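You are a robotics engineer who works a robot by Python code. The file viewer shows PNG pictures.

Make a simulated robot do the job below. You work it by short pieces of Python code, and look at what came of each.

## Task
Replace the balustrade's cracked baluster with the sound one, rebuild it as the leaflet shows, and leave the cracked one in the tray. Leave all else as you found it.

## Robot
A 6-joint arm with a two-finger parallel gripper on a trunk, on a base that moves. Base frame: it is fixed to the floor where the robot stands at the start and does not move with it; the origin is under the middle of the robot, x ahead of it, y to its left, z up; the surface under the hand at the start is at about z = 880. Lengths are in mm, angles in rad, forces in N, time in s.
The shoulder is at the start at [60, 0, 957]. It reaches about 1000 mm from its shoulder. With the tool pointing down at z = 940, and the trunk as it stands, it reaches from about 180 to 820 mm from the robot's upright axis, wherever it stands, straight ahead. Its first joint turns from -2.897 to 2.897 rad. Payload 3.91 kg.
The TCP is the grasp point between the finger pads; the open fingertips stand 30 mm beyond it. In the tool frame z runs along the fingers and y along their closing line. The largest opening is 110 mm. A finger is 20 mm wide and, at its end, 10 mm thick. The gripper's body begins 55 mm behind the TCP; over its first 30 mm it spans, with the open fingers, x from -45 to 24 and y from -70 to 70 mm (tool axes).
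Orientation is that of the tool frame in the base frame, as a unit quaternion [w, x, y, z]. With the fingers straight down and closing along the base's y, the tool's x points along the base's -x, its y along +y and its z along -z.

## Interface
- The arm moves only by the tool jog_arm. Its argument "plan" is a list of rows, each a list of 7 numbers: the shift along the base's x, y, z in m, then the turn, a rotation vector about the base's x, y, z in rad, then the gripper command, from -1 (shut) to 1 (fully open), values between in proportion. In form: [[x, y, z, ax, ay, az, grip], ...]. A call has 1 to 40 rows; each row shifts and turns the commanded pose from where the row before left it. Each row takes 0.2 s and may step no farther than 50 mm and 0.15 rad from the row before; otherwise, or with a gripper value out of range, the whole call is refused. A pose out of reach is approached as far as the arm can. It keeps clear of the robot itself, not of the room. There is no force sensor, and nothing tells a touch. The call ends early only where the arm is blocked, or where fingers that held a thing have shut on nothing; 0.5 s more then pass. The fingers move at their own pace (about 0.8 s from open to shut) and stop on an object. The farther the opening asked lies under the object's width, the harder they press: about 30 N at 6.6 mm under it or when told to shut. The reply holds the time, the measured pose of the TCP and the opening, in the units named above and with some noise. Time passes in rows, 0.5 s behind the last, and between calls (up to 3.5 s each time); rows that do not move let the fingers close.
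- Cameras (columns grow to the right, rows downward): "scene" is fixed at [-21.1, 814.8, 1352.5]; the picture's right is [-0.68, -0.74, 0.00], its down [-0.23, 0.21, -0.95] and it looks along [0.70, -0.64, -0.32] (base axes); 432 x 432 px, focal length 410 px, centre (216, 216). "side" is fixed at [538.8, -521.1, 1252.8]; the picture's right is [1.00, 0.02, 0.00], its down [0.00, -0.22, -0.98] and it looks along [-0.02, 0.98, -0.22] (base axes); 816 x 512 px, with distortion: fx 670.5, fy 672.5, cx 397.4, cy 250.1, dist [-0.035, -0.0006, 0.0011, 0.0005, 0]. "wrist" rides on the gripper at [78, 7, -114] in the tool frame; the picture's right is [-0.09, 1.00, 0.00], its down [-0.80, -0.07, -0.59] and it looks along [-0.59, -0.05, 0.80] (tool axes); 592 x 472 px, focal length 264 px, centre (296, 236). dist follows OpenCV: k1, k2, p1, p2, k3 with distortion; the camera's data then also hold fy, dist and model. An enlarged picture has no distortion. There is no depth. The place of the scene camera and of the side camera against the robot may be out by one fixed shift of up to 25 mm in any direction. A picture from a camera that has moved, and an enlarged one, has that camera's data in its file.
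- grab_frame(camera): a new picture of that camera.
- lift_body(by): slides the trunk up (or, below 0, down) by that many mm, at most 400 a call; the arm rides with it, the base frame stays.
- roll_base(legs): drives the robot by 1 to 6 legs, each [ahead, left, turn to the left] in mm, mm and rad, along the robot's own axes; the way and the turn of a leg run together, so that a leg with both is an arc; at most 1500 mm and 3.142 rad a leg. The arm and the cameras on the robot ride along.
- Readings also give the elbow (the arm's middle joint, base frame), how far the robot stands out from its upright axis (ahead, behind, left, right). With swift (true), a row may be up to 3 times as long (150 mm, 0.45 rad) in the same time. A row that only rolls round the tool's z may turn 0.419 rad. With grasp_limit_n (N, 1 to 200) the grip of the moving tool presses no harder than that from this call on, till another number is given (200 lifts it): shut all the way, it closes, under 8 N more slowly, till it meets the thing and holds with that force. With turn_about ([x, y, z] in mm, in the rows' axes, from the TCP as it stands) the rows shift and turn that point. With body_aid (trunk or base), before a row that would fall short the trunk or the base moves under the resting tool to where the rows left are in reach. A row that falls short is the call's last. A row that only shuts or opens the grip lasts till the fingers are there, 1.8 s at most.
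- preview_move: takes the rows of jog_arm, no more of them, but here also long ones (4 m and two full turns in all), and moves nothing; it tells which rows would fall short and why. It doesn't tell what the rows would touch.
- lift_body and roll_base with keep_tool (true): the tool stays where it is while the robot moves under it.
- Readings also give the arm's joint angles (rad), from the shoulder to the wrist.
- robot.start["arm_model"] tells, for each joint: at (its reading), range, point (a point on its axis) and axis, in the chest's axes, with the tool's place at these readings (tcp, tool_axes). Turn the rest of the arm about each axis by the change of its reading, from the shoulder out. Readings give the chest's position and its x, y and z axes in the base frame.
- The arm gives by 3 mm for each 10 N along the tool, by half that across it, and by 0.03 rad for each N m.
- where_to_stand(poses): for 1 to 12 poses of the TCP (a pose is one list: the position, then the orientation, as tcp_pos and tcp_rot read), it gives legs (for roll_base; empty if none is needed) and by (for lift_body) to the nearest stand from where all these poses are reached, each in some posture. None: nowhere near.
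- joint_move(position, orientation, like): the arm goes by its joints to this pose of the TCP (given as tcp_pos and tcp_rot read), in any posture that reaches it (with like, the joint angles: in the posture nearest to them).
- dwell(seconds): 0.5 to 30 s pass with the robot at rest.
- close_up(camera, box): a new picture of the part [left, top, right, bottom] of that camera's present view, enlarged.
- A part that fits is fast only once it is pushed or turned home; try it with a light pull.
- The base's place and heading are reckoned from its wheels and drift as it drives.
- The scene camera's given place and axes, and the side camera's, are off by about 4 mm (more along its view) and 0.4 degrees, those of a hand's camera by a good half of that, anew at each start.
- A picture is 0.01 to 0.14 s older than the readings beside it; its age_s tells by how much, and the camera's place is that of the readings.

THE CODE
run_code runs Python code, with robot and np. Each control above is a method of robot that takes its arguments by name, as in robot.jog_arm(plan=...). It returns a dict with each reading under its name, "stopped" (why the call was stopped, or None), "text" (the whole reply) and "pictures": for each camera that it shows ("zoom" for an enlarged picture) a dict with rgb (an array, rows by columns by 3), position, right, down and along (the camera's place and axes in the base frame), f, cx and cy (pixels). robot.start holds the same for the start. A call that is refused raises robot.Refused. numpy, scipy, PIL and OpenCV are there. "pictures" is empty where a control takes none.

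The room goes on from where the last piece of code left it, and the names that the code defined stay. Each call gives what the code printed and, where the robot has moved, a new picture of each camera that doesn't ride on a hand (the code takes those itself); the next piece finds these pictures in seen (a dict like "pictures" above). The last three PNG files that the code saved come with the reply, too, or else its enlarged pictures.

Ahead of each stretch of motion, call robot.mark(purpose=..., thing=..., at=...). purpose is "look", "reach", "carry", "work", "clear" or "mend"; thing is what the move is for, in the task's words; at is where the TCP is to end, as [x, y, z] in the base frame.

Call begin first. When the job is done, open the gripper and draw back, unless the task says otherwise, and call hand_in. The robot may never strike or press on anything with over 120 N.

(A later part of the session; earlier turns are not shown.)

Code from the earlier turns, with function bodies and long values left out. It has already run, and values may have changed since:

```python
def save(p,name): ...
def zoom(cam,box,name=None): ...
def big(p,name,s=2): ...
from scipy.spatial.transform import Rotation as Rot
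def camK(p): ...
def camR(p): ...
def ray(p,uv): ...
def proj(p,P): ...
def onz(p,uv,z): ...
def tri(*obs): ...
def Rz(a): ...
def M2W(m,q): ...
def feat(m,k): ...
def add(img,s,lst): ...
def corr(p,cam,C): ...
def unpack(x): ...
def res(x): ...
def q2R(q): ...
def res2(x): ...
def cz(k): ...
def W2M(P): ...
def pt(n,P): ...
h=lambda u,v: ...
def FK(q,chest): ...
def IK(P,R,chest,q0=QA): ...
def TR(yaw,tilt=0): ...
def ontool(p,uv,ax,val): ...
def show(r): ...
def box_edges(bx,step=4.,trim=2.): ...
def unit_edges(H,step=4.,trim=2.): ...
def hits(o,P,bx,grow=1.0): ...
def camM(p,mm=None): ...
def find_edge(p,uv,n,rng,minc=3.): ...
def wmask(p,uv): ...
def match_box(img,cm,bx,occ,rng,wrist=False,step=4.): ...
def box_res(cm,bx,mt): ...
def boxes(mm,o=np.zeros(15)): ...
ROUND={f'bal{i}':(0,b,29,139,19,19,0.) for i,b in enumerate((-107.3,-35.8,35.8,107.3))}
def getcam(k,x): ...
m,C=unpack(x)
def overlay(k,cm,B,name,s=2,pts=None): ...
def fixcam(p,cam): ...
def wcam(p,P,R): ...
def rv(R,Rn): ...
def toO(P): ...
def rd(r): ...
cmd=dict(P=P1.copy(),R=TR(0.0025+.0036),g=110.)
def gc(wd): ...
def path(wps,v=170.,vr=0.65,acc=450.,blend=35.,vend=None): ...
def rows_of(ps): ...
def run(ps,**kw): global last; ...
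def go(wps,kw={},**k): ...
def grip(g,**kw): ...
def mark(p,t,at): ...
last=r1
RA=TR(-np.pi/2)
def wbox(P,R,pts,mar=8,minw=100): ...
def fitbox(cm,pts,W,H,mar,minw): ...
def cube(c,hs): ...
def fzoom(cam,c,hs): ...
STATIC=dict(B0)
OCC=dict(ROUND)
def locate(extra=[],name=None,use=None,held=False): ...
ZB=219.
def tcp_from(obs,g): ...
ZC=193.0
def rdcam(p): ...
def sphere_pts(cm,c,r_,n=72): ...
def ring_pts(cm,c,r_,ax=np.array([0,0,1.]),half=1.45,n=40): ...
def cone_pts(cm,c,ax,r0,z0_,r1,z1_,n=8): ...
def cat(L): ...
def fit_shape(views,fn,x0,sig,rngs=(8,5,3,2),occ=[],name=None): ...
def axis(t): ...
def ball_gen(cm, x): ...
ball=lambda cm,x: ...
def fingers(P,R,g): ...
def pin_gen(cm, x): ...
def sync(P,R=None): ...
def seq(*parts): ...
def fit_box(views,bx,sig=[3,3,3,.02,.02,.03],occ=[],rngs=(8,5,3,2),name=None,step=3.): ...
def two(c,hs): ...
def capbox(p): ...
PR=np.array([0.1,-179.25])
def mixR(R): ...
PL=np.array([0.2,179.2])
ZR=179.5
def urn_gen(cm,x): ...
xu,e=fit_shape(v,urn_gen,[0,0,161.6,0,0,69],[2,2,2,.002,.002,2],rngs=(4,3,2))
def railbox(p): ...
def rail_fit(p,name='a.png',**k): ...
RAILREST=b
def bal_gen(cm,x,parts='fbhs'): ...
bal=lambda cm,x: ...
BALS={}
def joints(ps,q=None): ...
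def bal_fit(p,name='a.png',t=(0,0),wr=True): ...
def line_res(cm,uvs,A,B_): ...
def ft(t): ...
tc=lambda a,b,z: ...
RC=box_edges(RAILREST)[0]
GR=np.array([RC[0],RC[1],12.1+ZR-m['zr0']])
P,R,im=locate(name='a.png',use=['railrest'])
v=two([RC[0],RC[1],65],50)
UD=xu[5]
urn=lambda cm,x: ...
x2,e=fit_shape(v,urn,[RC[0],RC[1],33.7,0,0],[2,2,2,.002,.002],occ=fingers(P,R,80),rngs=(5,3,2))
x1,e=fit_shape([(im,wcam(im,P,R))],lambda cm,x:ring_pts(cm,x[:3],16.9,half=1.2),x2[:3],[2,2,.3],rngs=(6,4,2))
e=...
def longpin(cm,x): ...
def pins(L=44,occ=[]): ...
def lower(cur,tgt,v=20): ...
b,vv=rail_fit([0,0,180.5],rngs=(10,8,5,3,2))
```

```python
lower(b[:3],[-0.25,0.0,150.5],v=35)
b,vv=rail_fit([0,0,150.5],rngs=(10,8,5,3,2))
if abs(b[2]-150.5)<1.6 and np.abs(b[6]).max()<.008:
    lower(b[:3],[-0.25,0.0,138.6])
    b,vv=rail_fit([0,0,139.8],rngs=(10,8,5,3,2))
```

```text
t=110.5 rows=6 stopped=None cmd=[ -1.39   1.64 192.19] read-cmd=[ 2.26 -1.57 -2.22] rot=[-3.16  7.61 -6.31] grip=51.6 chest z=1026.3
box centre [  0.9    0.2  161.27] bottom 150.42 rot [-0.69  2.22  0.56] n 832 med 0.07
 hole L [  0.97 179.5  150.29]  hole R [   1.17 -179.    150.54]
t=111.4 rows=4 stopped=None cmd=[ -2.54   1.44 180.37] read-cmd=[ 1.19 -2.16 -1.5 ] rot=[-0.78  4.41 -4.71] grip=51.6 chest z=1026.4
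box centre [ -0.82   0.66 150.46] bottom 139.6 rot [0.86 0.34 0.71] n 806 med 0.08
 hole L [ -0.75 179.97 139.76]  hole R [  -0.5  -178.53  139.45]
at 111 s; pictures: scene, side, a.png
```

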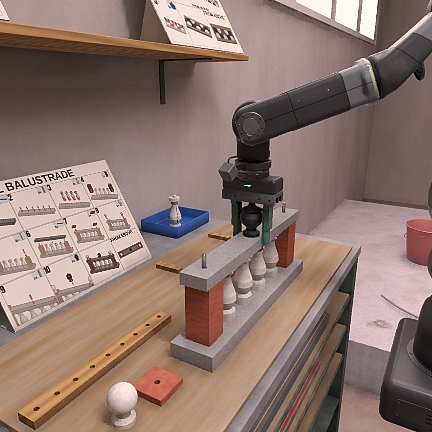

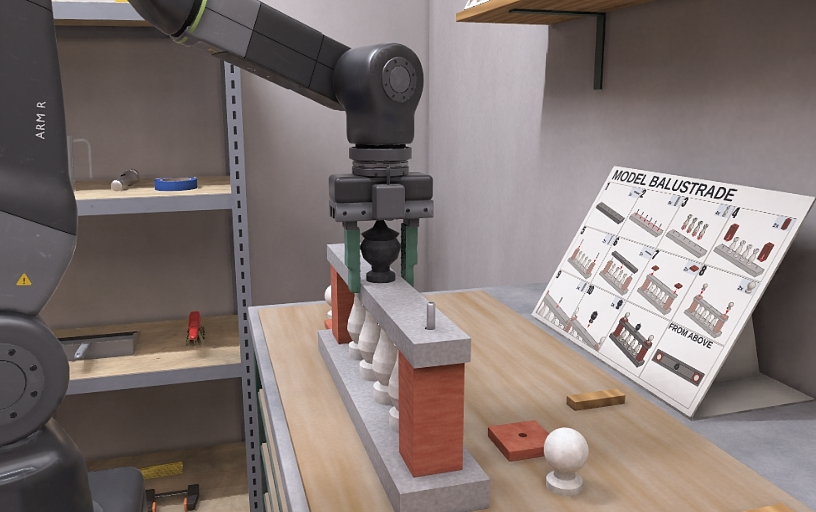

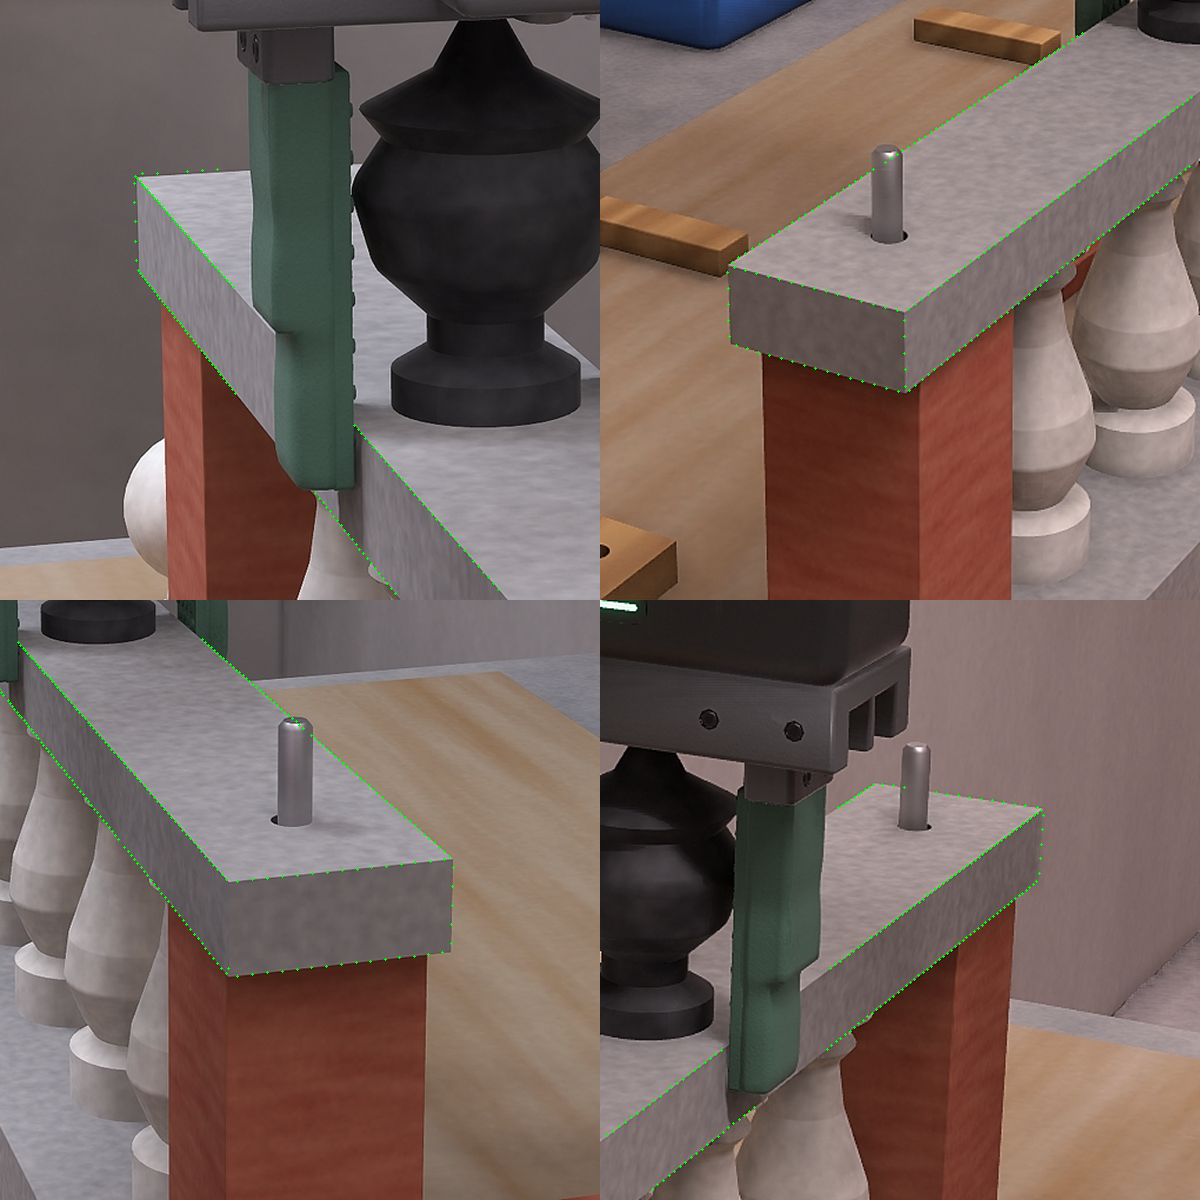

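```python
STATIC['rail']=(b[0],b[1]-.2,m['zr0'],m['zr1'],m['RW'],m['RL'],0.); OCC['urn']=ROUND['urn']
a=fzoom('side',[125,-125,10],45); OCC['ballR']=(125,-210,0,59,21,21,0.)
CRB=fit_box([(a,a)],capbox([124.5,-126,-.2]),sig=[2,2,.01,.0001,.0001,.02],occ=[OCC['ballR']])
sync(np.array([-.9,.3,180.3]),Rot.from_rotvec([-.001,.004,-.002]).as_matrix()@RA)
mark('clear','top rail',[0,-60,225]); grip(78)
G=np.array([CRB[0],CRB[1],32.3]); mark('reach','right cap',G)
go([([-.9,0,218],None,78,120),([5,-70,230],RA,None),([*G[:2],222],None,None),(G+[0,0,20],None,None,170)],blend=40,v=190)
def here():
    im_=zoom('wrist',[150,40,440,272]); P,R=rd(last); Pc,Rc=rdcam(im_); return (P+Pc)/2+[.5,0,1],Rot.from_rotvec(rv(Rc,R)/2).as_matrix()@R,im_
def see_cap(bx):
    P,R,im_=here(); b=fit_box([(im_,wcam(im_,P,R))],bx,sig=[3,3,3,.0015,.0015,.02],occ=fingers(P,R,last['grip_width']),rngs=(12,8,5,3,2),name='a.png')
    P=P-(box_edges(b)[0]-box_edges(bx)[0]); print('TCP-cmd',P-cmd['P'],rv(R,cmd['R'])*1000); return P,R,b
P,R,b=see_cap(CRB)
```

```text
box centre [ 123.27 -125.95    5.36] bottom -0.2 rot [ 0.01 -0.   -8.09] n 78 med 0.28
t=112.8 rows=1 stopped=None cmd=[ -0.9   0.3 180.3] read-cmd=[ 0.13  1.93 -1.33] rot=[-0.98  2.01 -2.71] grip=77.9 chest z=1026.3
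t=116.3 rows=15 stopped=None cmd=[ 123.27 -125.95   52.3 ] read-cmd=[-1.35  0.62 -1.83] rot=[-0.83 -5.6  -4.71] grip=77.9 chest z=1026.5
box centre [ 123.81 -127.02    4.33] bottom -1.23 rot [ -0.49  -0.01 -10.49] n 95 med 0.18
TCP-cmd [-1.45  1.16  0.92] [-0.7  -5.28 -4.51]
at 116 s; pictures: scene, side, a.png
```

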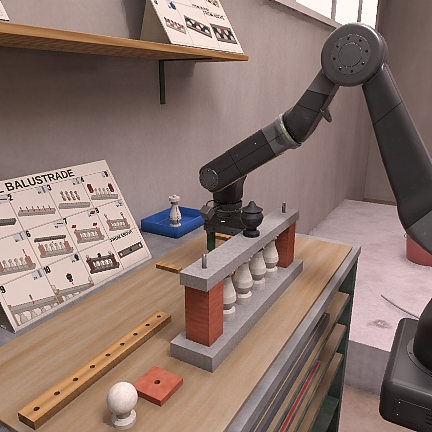

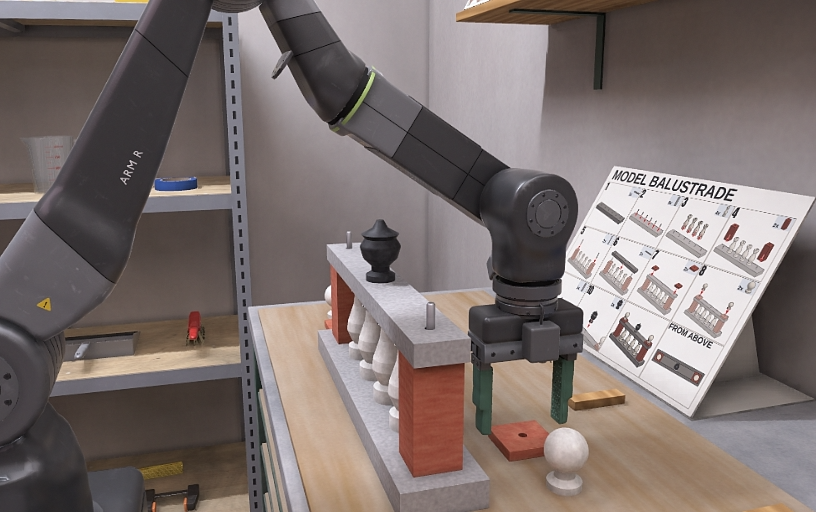

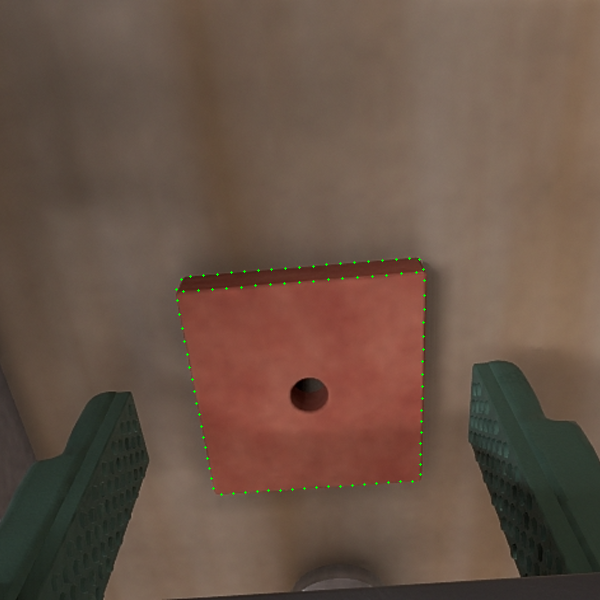

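```python
pp=pins(L=22)
def half(R): d=rv(R,cmd['R']); return Rot.from_rotvec(d*[.6,.6,.3]).as_matrix()@cmd['R']
sync(P-[0,0,.4],half(R)); G[2]=32.6
run(seq(('p',[(G+[0,0,8],RA,None,45),(G,None,None,35)]),('g',0)))
assert 55<last['grip_width']<59
mark('carry','right cap',[*PR,ZC])
go([([*G[:2],243],None,None),([*PR,245],None,None),([*PR,194+32.8],None,None,45)],blend=40,v=190)
def cap_fit(p,name='a.png'): return fit_box(two([p[0],p[1],p[2]-5],45),capbox(p),occ=fingers(cmd['P'],RA,57)+[OCC['urn']],rngs=(14,8,5,3,2),name=name)
b=cap_fit([*PR,194])
```

```text
pin [  0.13 179.19 184.95] [ 1.8  -7.73] 0.08
pin [  -0.04 -179.18  185.07] [-4.17  2.92] 0.06
t=118.5 rows=5 stopped=None cmd=[ 123.27 -125.95   32.6 ] read-cmd=[ 0.42 -0.44 -2.63] rot=[ 0.    0.   -3.51] grip=57.1 chest z=1026.5
t=121.9 rows=14 stopped=None cmd=[   0.1  -179.25  226.8 ] read-cmd=[ 0.92 -1.32 -1.83] rot=[ 0.    0.   -3.51] grip=57.1 chest z=1026.5
box centre [   3.01 -178.62  198.61] bottom 193.06 rot [ 6.08  1.81 -5.83] n 154 med 0.25
at 122 s; pictures: scene, side, a.png
```

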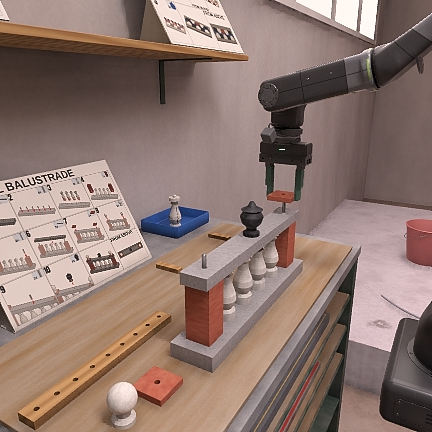

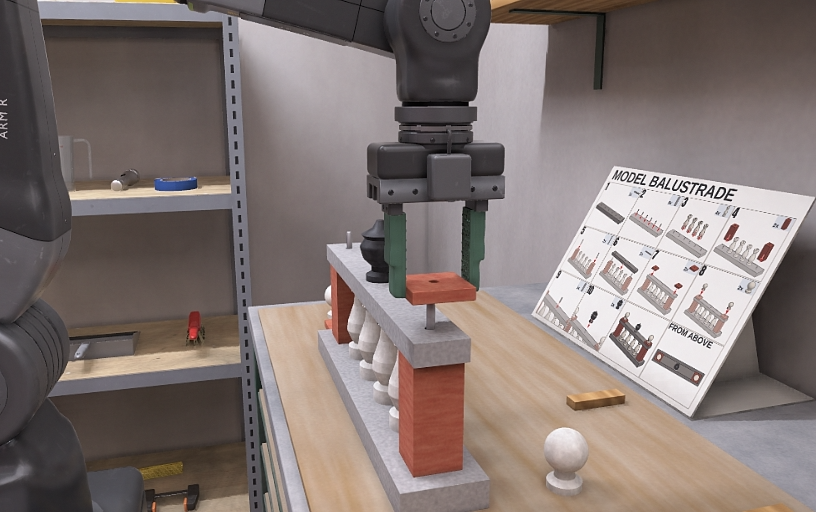

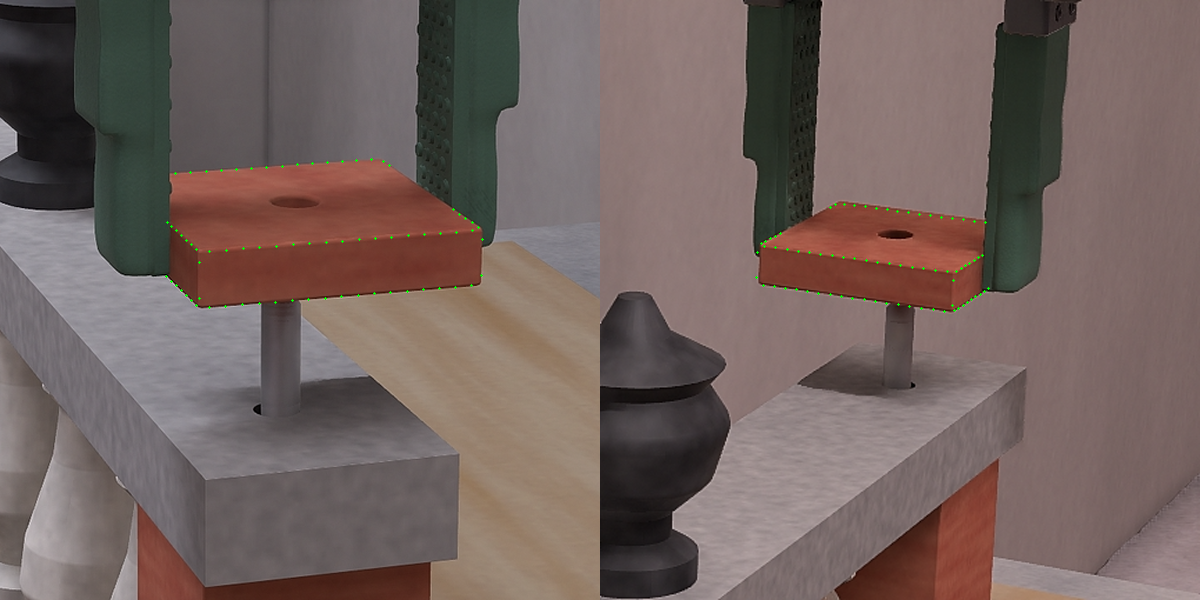

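```python
def seat_cap(b,q):
    lower(b[:3],[*q,180.5]); b=cap_fit([*q,180.5])
    if abs(b[2]-180.5)<1.8 and np.abs(b[6][:2]).max()<.02 and np.hypot(b[0]-q[0],b[1]-q[1])<1.9:
        lower(b[:3],[*q,160.6],v=30); b=cap_fit([*q,161.4])
    return b
b=seat_cap(b,[0.0,-179.2])
```

```text
t=123.2 rows=4 stopped=None cmd=[  -2.91 -179.83  214.24] read-cmd=[ 0.42 -0.62 -2.37] rot=[ 0.    0.   -3.51] grip=57.1 chest z=1026.3
box centre [  -1.17 -179.31  187.15] bottom 181.59 rot [ 5.55  1.52 -5.19] n 150 med 0.24
t=124.4 rows=5 stopped=None cmd=[  -1.75 -179.72  193.25] read-cmd=[ 1.83 -2.24 -0.68] rot=[-0.41 -2.8  -3.51] grip=57.1 chest z=1026.4
box centre [   0.92 -180.01  166.91] bottom 161.36 rot [ 4.89 -0.33 -8.07] n 150 med 0.25
at 124 s; pictures: scene, side, a.png
```

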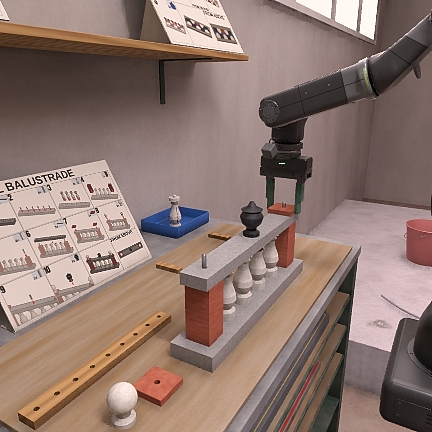

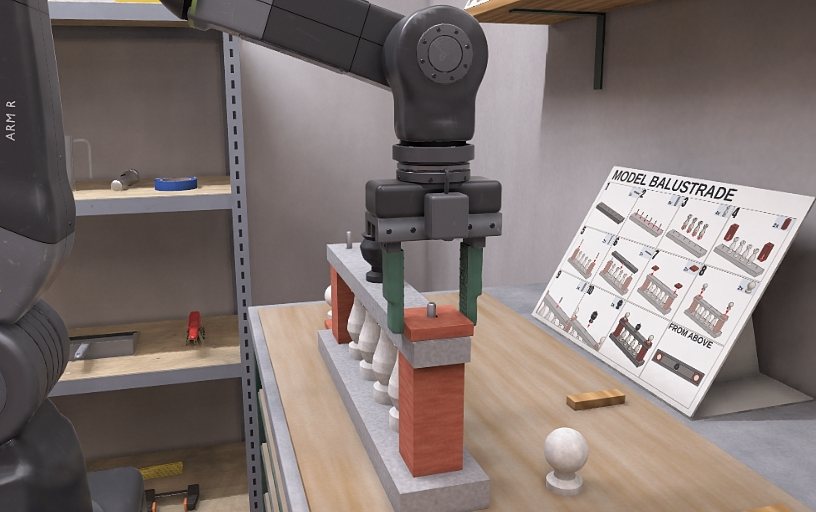

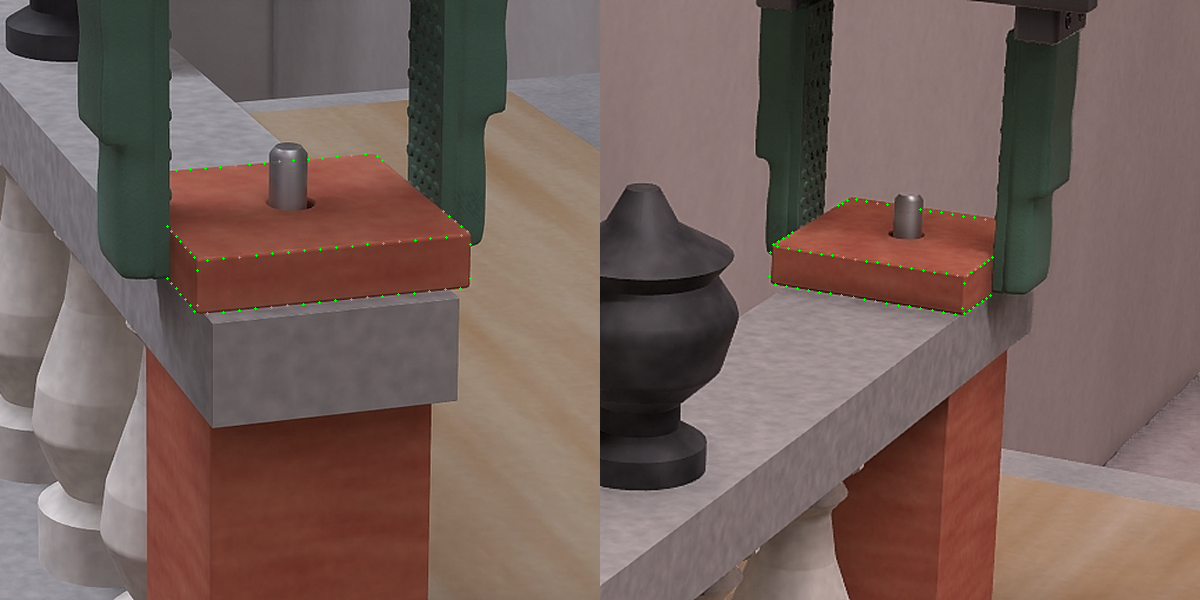

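```python
STATIC['capR']=(b[0],b[1],m['zr1'],m['zc'],m['CW'],m['CW'],-.006)
a=fzoom('scene',[14,298,10],45); OCC['ballL']=(15,372,0,59,21,21,0.)
CLB=fit_box([(a,a)],capbox([13.5,298,0]),sig=[2,2,.01,.0001,.0001,.02],occ=[OCC['ballL']])
sync(np.array([.8,-180.3,193.3]),half(rd(last)[1]))
mark('clear','right cap',[0,-179,240]); grip(78)
G=np.array([CLB[0],CLB[1],32.8]); mark('reach','left cap',G)
go([([.8,-180,245],None,78,150),([5,-60,280],RA,None),([8,80,280],None,None),([*G[:2],250],None,None),(G+[0,0,20],None,None,170)],blend=45,v=220)
P,R,b=see_cap(CLB)
```

```text
box centre [ 13.95 296.81   5.56] bottom 0.0 rot [-0.   -0.   -0.34] n 90 med 0.23
t=125.5 rows=1 stopped=None cmd=[   0.8 -180.3  193.3] read-cmd=[-2.06 -2.3  -2.93] rot=[-0.16 -1.12 -2.46] grip=78.1 chest z=1026.3
t=130.9 rows=22 stopped=None cmd=[ 13.95 296.81  52.8 ] read-cmd=[-2.22 -1.71 -2.83] rot=[2.02 3.99 6.48] grip=78.1 chest z=1025.5
box centre [ 14.11 298.05   4.74] bottom -0.82 rot [-0.31 -0.02 -0.01] n 95 med 0.16
TCP-cmd [-1.73 -3.1  -0.75] [1.78 3.05 6.68]
at 131 s; pictures: scene, side, a.png
```

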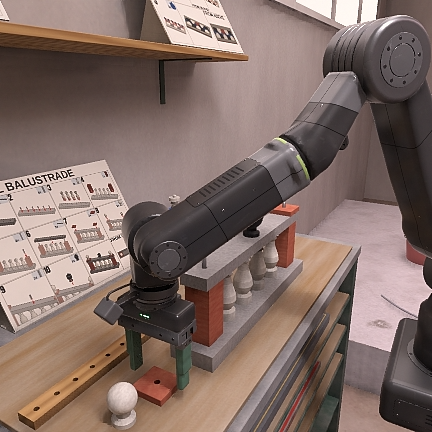

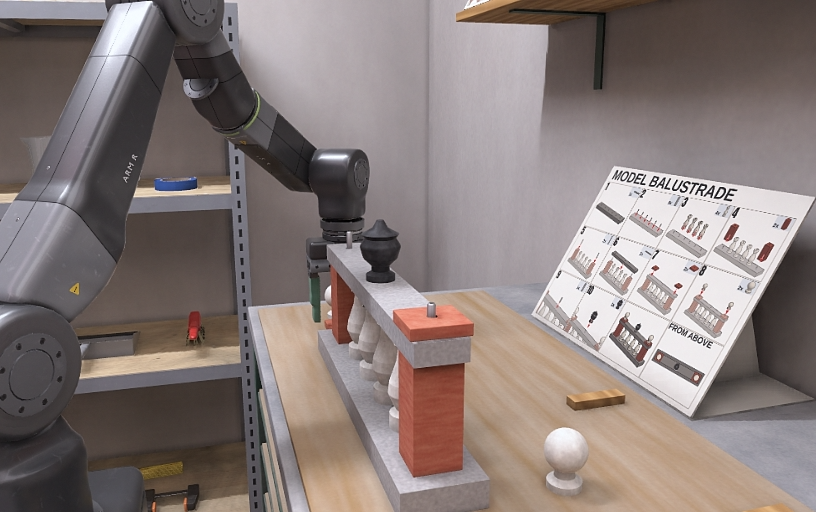

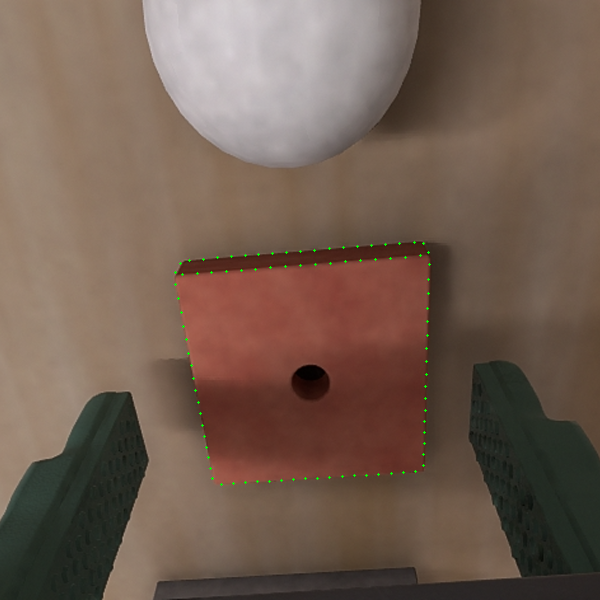

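```python
sync(P-[0,0,.4],half(R)); G[2]=32.8
run(seq(('p',[(G+[0,0,8],RA,None,45),(G,None,None,35)]),('g',0)))
assert 55<last['grip_width']<59
mark('carry','left cap',[*PL,ZC])
go([([*G[:2],243],None,None),([*PL,245],None,None),([*PL,195+32.8],None,None,45)],blend=40,v=190)
b=cap_fit([*PL,194.5])
```

```text
t=133.2 rows=5 stopped=None cmd=[ 13.95 296.81  32.8 ] read-cmd=[ 0.99  3.06 -1.53] rot=[-0.78  4.4  -1.91] grip=57.2 chest z=1025.4
t=136.4 rows=14 stopped=None cmd=[  0.2 179.2 227.8] read-cmd=[-0.69  1.97 -2.13] rot=[-2.39  3.21 -1.91] grip=57.2 chest z=1025.4
box centre [  0.52 179.37 199.78] bottom 194.23 rot [ 7.15 -7.18  3.76] n 136 med 0.31
at 136 s; pictures: scene, side, a.png
```

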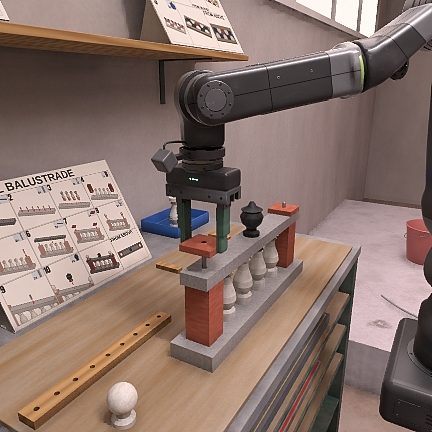

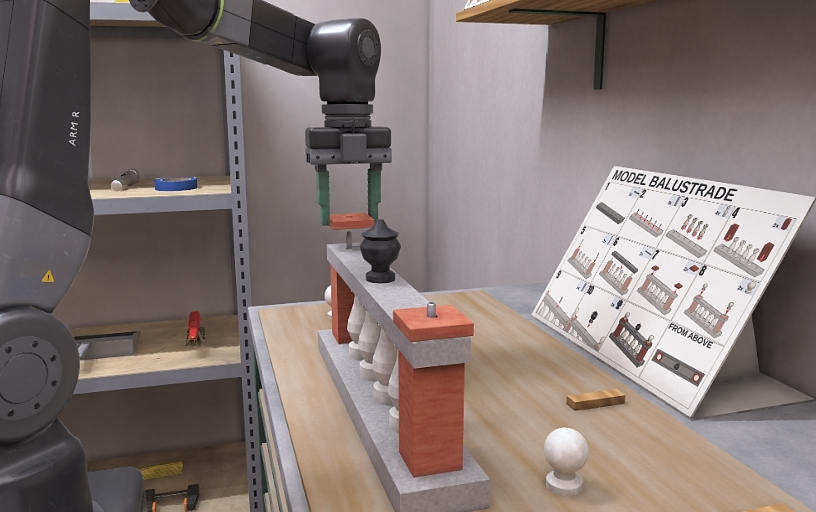

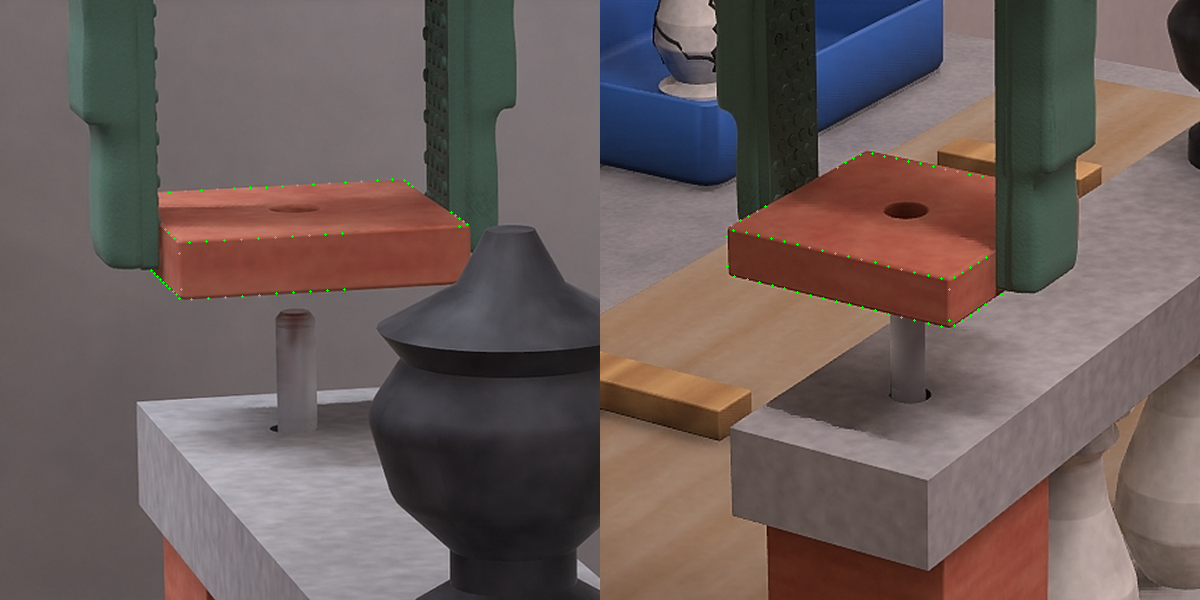

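```python
b=seat_cap(b,[0.1,179.25])
```

```text
t=137.4 rows=4 stopped=None cmd=[ -0.22 179.08 214.07] read-cmd=[ 0.58  1.1  -1.2 ] rot=[-0.78  4.4  -1.91] grip=57.2 chest z=1025.4
box centre [  0.59 178.52 187.05] bottom 181.5 rot [ 6.94 -7.22  0.06] n 123 med 0.38
t=138.7 rows=5 stopped=None cmd=[ -0.71 179.82 193.18] read-cmd=[-0.06  2.49  0.19] rot=[-2.39  3.21 -1.91] grip=57.2 chest z=1025.5
box centre [ -0.7  181.23 167.05] bottom 161.49 rot [ 5.86 -7.54  2.72] n 118 med 0.35
at 139 s; pictures: scene, side, a.png
```

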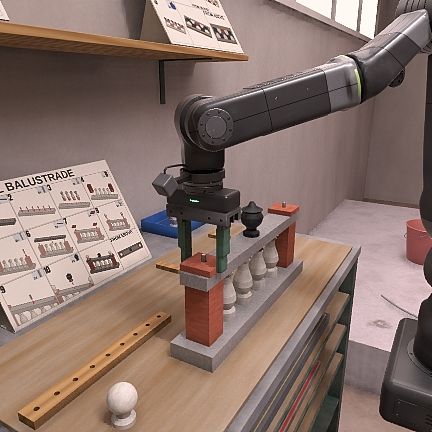

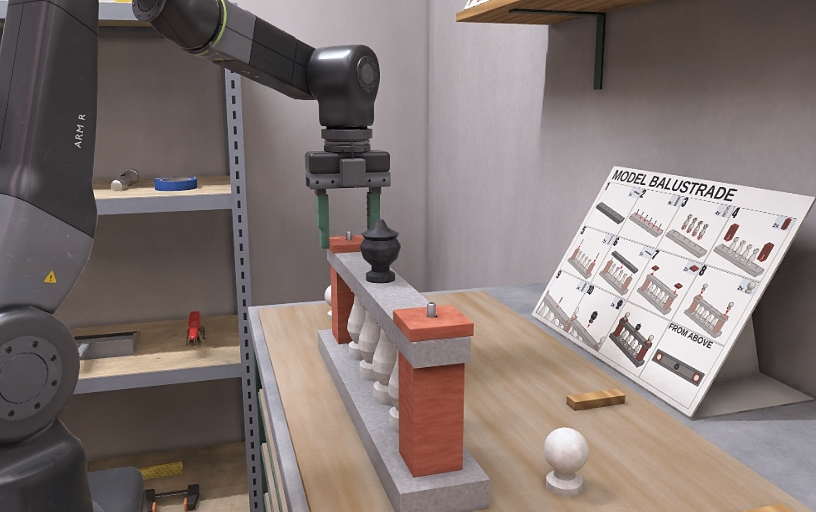

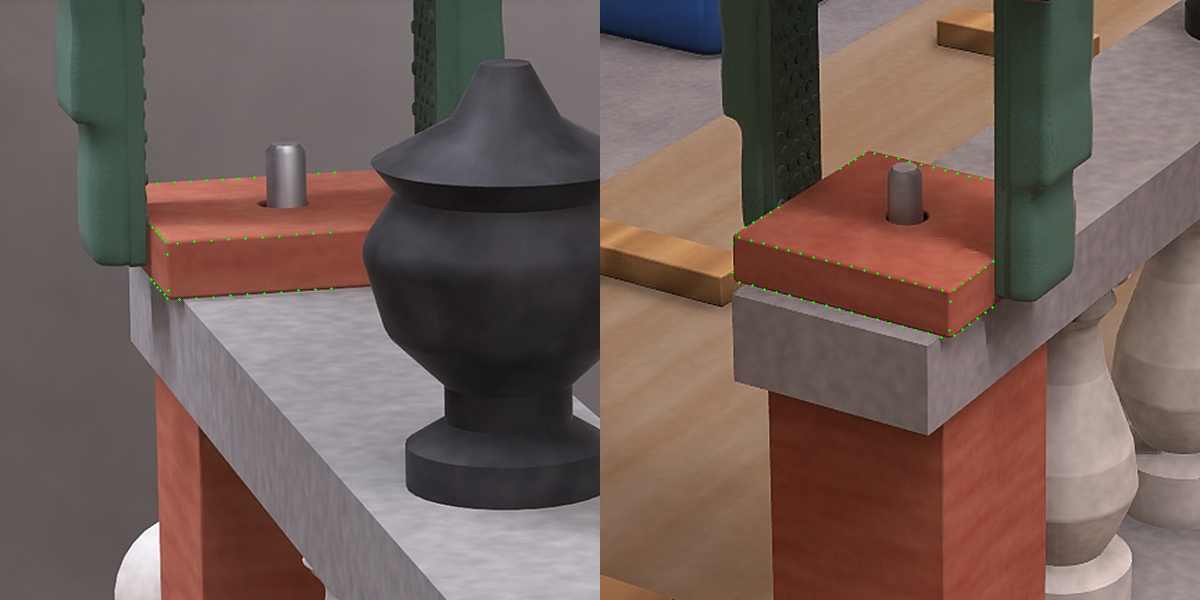

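```python
pp=pins(L=11)
go([(cmd['P']+[.35,-1.2,-.2],None,None,10)])
b=cap_fit([*PL,161.4]); pp=pins(L=11)
```

```text
pin [ -0.13 180.81 184.98] [2.08 6.75] 0.14
pin [   0.28 -180.03  185.1 ] [ 10.11 -10.01] 0.13
t=139.0 rows=1 stopped=None cmd=[ -0.36 178.62 192.98] read-cmd=[0.21 2.98 0.99] rot=[-0.78  4.4  -1.91] grip=57.2 chest z=1025.4
box centre [ -0.06 180.07 167.04] bottom 161.49 rot [ 6.28 -7.39  3.29] n 119 med 0.37
pin [ -0.03 179.35 184.96] [-0.23 -9.54] 0.06
pin [   0.26 -180.    185.1 ] [ 8.54 -7.97] 0.12
at 139 s; pictures: scene, side, a.png
```

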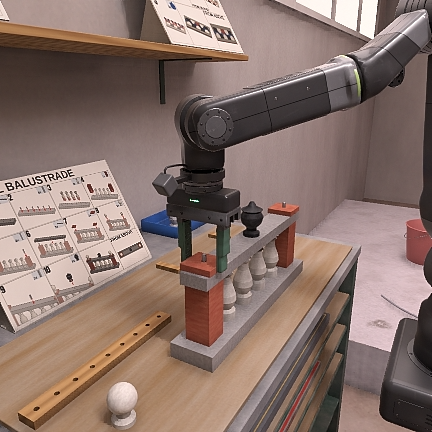

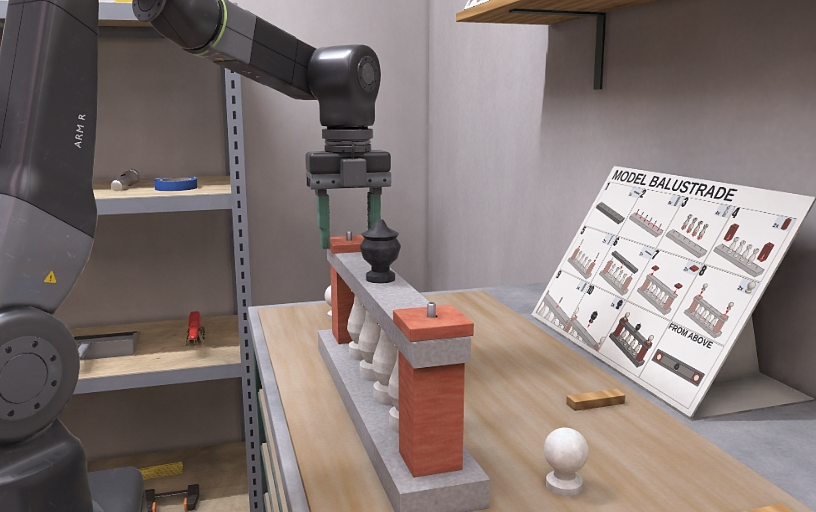

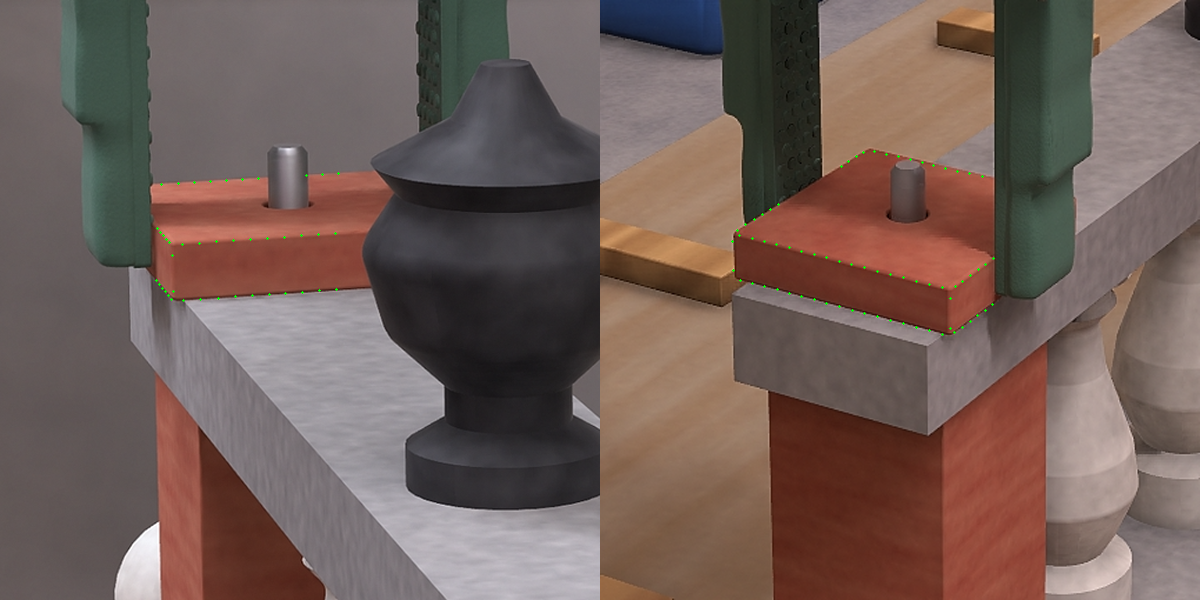

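```python
a=fzoom('scene',[15,372,30],45); xl,e=fit_shape([(a,a)],ball,[15,372,0.3,0,0],[3,3,.01,.0001,.0001]); print('ballL',xl,e)
sync(np.array([0,181,194.]),half(rd(last)[1]))
mark('clear','left cap',[0,181,235]); grip(74)
G=np.array([xl[0],xl[1],46.5]); mark('reach','left ball',G)
go([([0,181,238],None,74,150),([5,280,232],RA,70),([*G[:2],135],None,None),(G+[0,0,16],None,None,130)],blend=40,v=200)
def see_ball(x0):
    P,R,im_=here(); xx,e=fit_shape([(im_,wcam(im_,P,R))],ball,x0,[3,3,3,.002,.002],occ=fingers(P,R,last['grip_width']),rngs=(14,8,5,3,2),name='a.png')
    P=P-(xx[:3]-x0[:3]); print('TCP-cmd',P-cmd['P'],rv(R,cmd['R'])*1000,e); return P,R
P,R=see_ball(xl)
bR=cap_fit([*PR,161.4],name='b.png')
```

```text
ballL [ 14.8  371.66   0.3    0.     0.  ] 0.1
t=139.8 rows=1 stopped=None cmd=[  0. 181. 194.] read-cmd=[ 1.    0.98 -0.33] rot=[-1.51  3.37 -1.34] grip=74.1 chest z=1025.4
t=142.8 rows=13 stopped=None cmd=[ 14.8  371.66  62.5 ] read-cmd=[-0.72 -2.28 -2.33] rot=[-2.8   0.41 -3.51] grip=70.1 chest z=1025.4
TCP-cmd [-0.9  -3.44  0.04] [-3.84 -1.22 -2.07] 0.12
box centre [   0.7  -180.05  166.98] bottom 161.42 rot [ 4.1   0.24 -5.3 ] n 187 med 0.18
at 143 s; pictures: scene, side, a.png, b.png
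```

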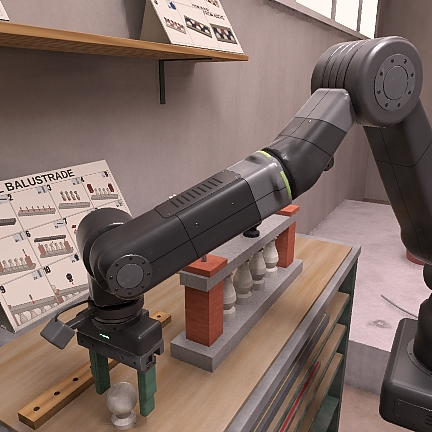

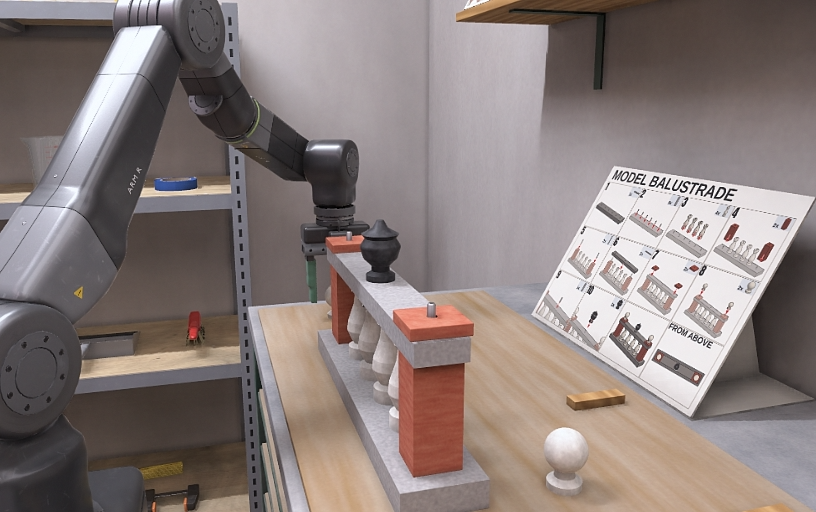

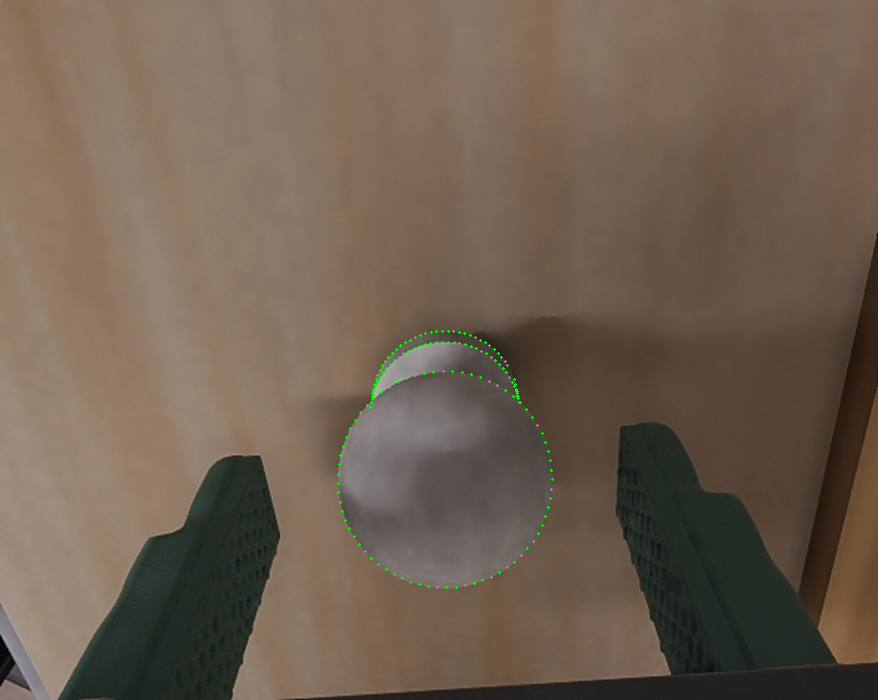

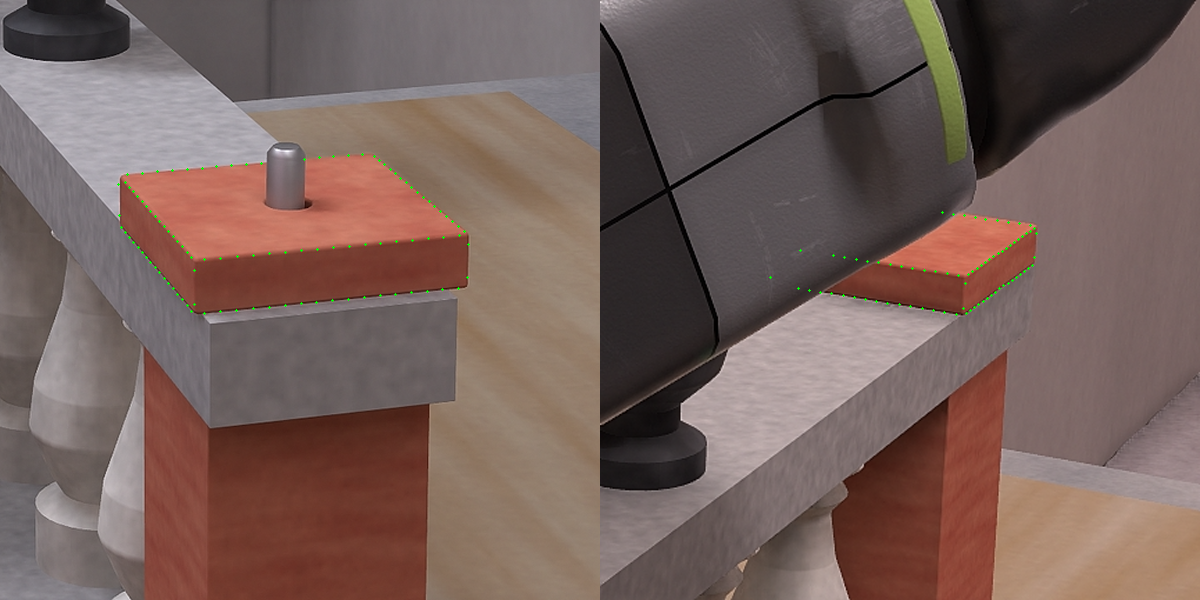

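```python
sync(P+[0,.5,-.4],half(R))
run(seq(('p',[(G+[0,0,6],RA,None,45),(G,None,None,40)]),('g',0)))
assert 38<last['grip_width']<43
mark('carry','left ball',[*PL,ZB]); OCC.pop('ballL')
go([([*G[:2],135],None,None),([5,280,258],None,None),([*PL,260],None,None),([*PL,195+46.2],None,None,45)],blend=40,v=190)
def ball_fit(p,name='a.png',held=True):
    xx,e=fit_shape(two([p[0],p[1],p[2]+20],45),ball,[*p,0,0],[3,3,3,.03,.03],occ=(fingers(cmd['P'],RA,41) if held else [])+[OCC['urn']],rngs=(16,10,5,3,2),name=name); print('ball',xx[:3],xx[3:]*1000,e); return xx
xx=ball_fit([*PL,195]); pp=pins(L=11)
```

```text
t=144.6 rows=4 stopped=None cmd=[ 14.8  371.66  46.5 ] read-cmd=[ 0.77  3.02 -2.23] rot=[ 5.6  -0.83 -1.91] grip=40.4 chest z=1025.4
t=147.9 rows=14 stopped=None cmd=[  0.2 179.2 241.2] read-cmd=[ 1.34  2.82 -0.63] rot=[ 5.6  -0.83 -1.91] grip=40.4 chest z=1025.4
ball [  2.57 180.18 194.71] [-3.39 -6.35] 0.2
pin [ -0.11 179.39 184.94] [-2.83 -2.61] 0.18
pin [   0.26 -180.    185.1 ] [ 8.92 -8.26] 0.12
at 148 s; pictures: scene, side, a.png
```

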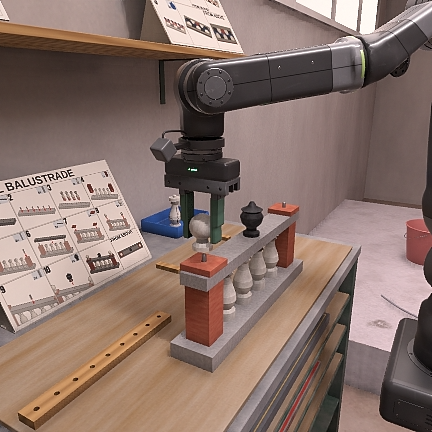

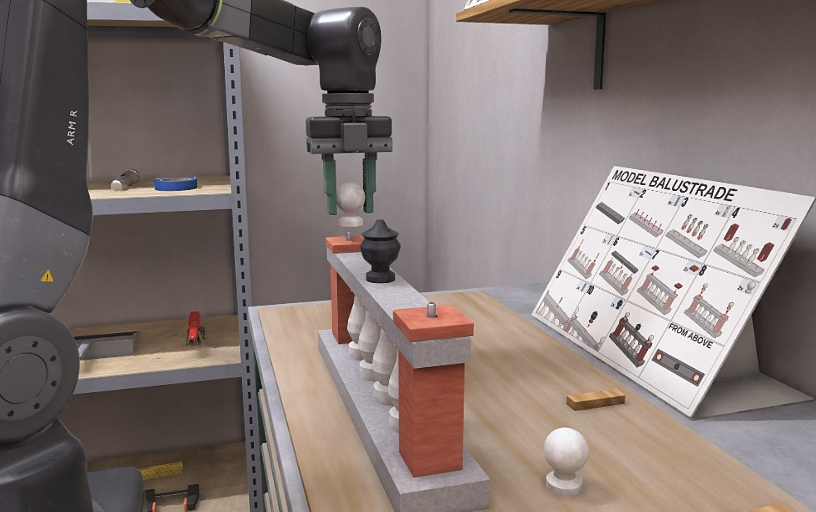

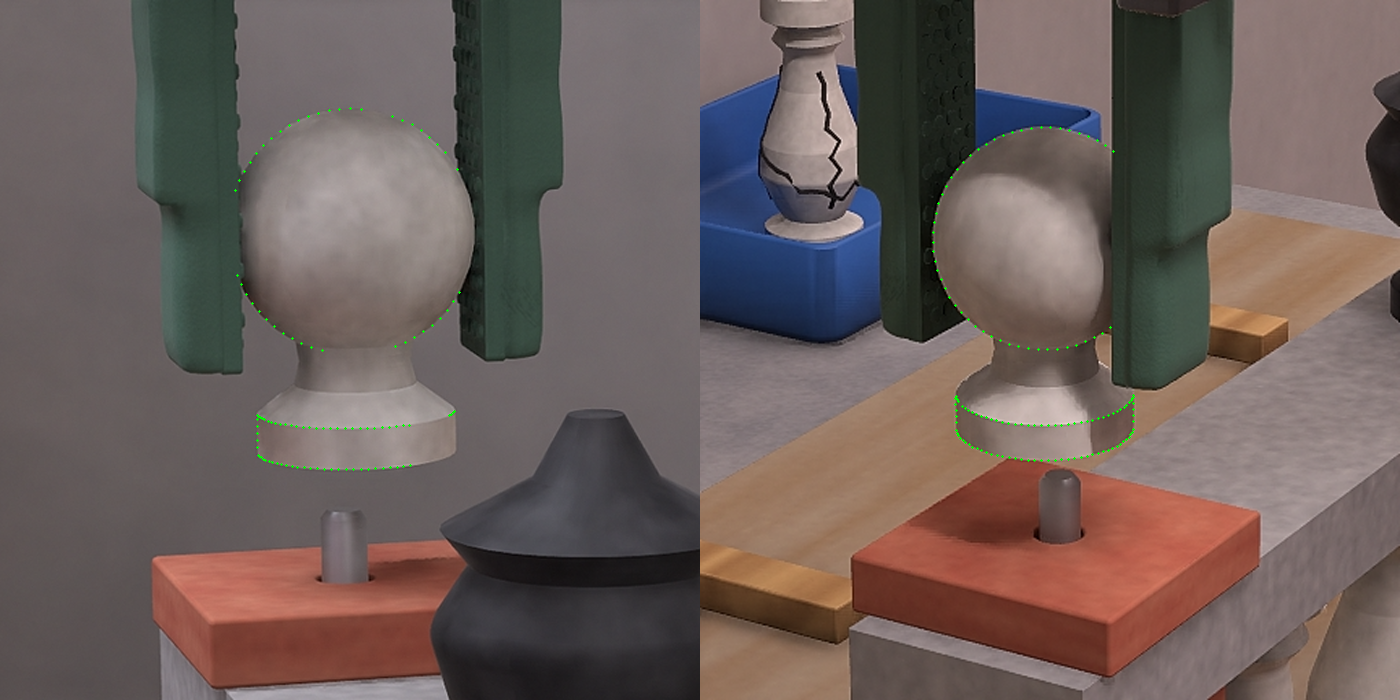

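```python
def seat_ball(xx,q):
    q=np.array(q); lower(xx[:3],[*(q+.2*(xx[:2]-q)),180.8]); xx=ball_fit([*q,181])
    if abs(xx[2]-180.8)<1.8 and np.abs(xx[3:]).max()<.03 and np.hypot(*(xx[:2]-q))<1.9:
        lower(xx[:3],[*(q+.5*(xx[:2]-q)),172.1]); xx=ball_fit([*q,173])
    return xx
xx=seat_ball(xx,[0.0,179.35])
```

```text
t=148.9 rows=4 stopped=None cmd=[ -1.86 178.54 227.29] read-cmd=[ 0.73  2.62 -0.42] rot=[ 5.6  -0.83 -1.91] grip=40.4 chest z=1025.4
ball [  0.14 178.62 180.62] [-3.62 -7.91] 0.19
t=149.7 rows=3 stopped=None cmd=[ -1.93 178.9  218.77] read-cmd=[-0.02  2.3  -0.8 ] rot=[ 5.6  -0.83 -1.91] grip=40.4 chest z=1026.3
ball [ -0.38 179.41 173.04] [-4.1  -3.36] 0.13
at 150 s; pictures: scene, side, a.png
```

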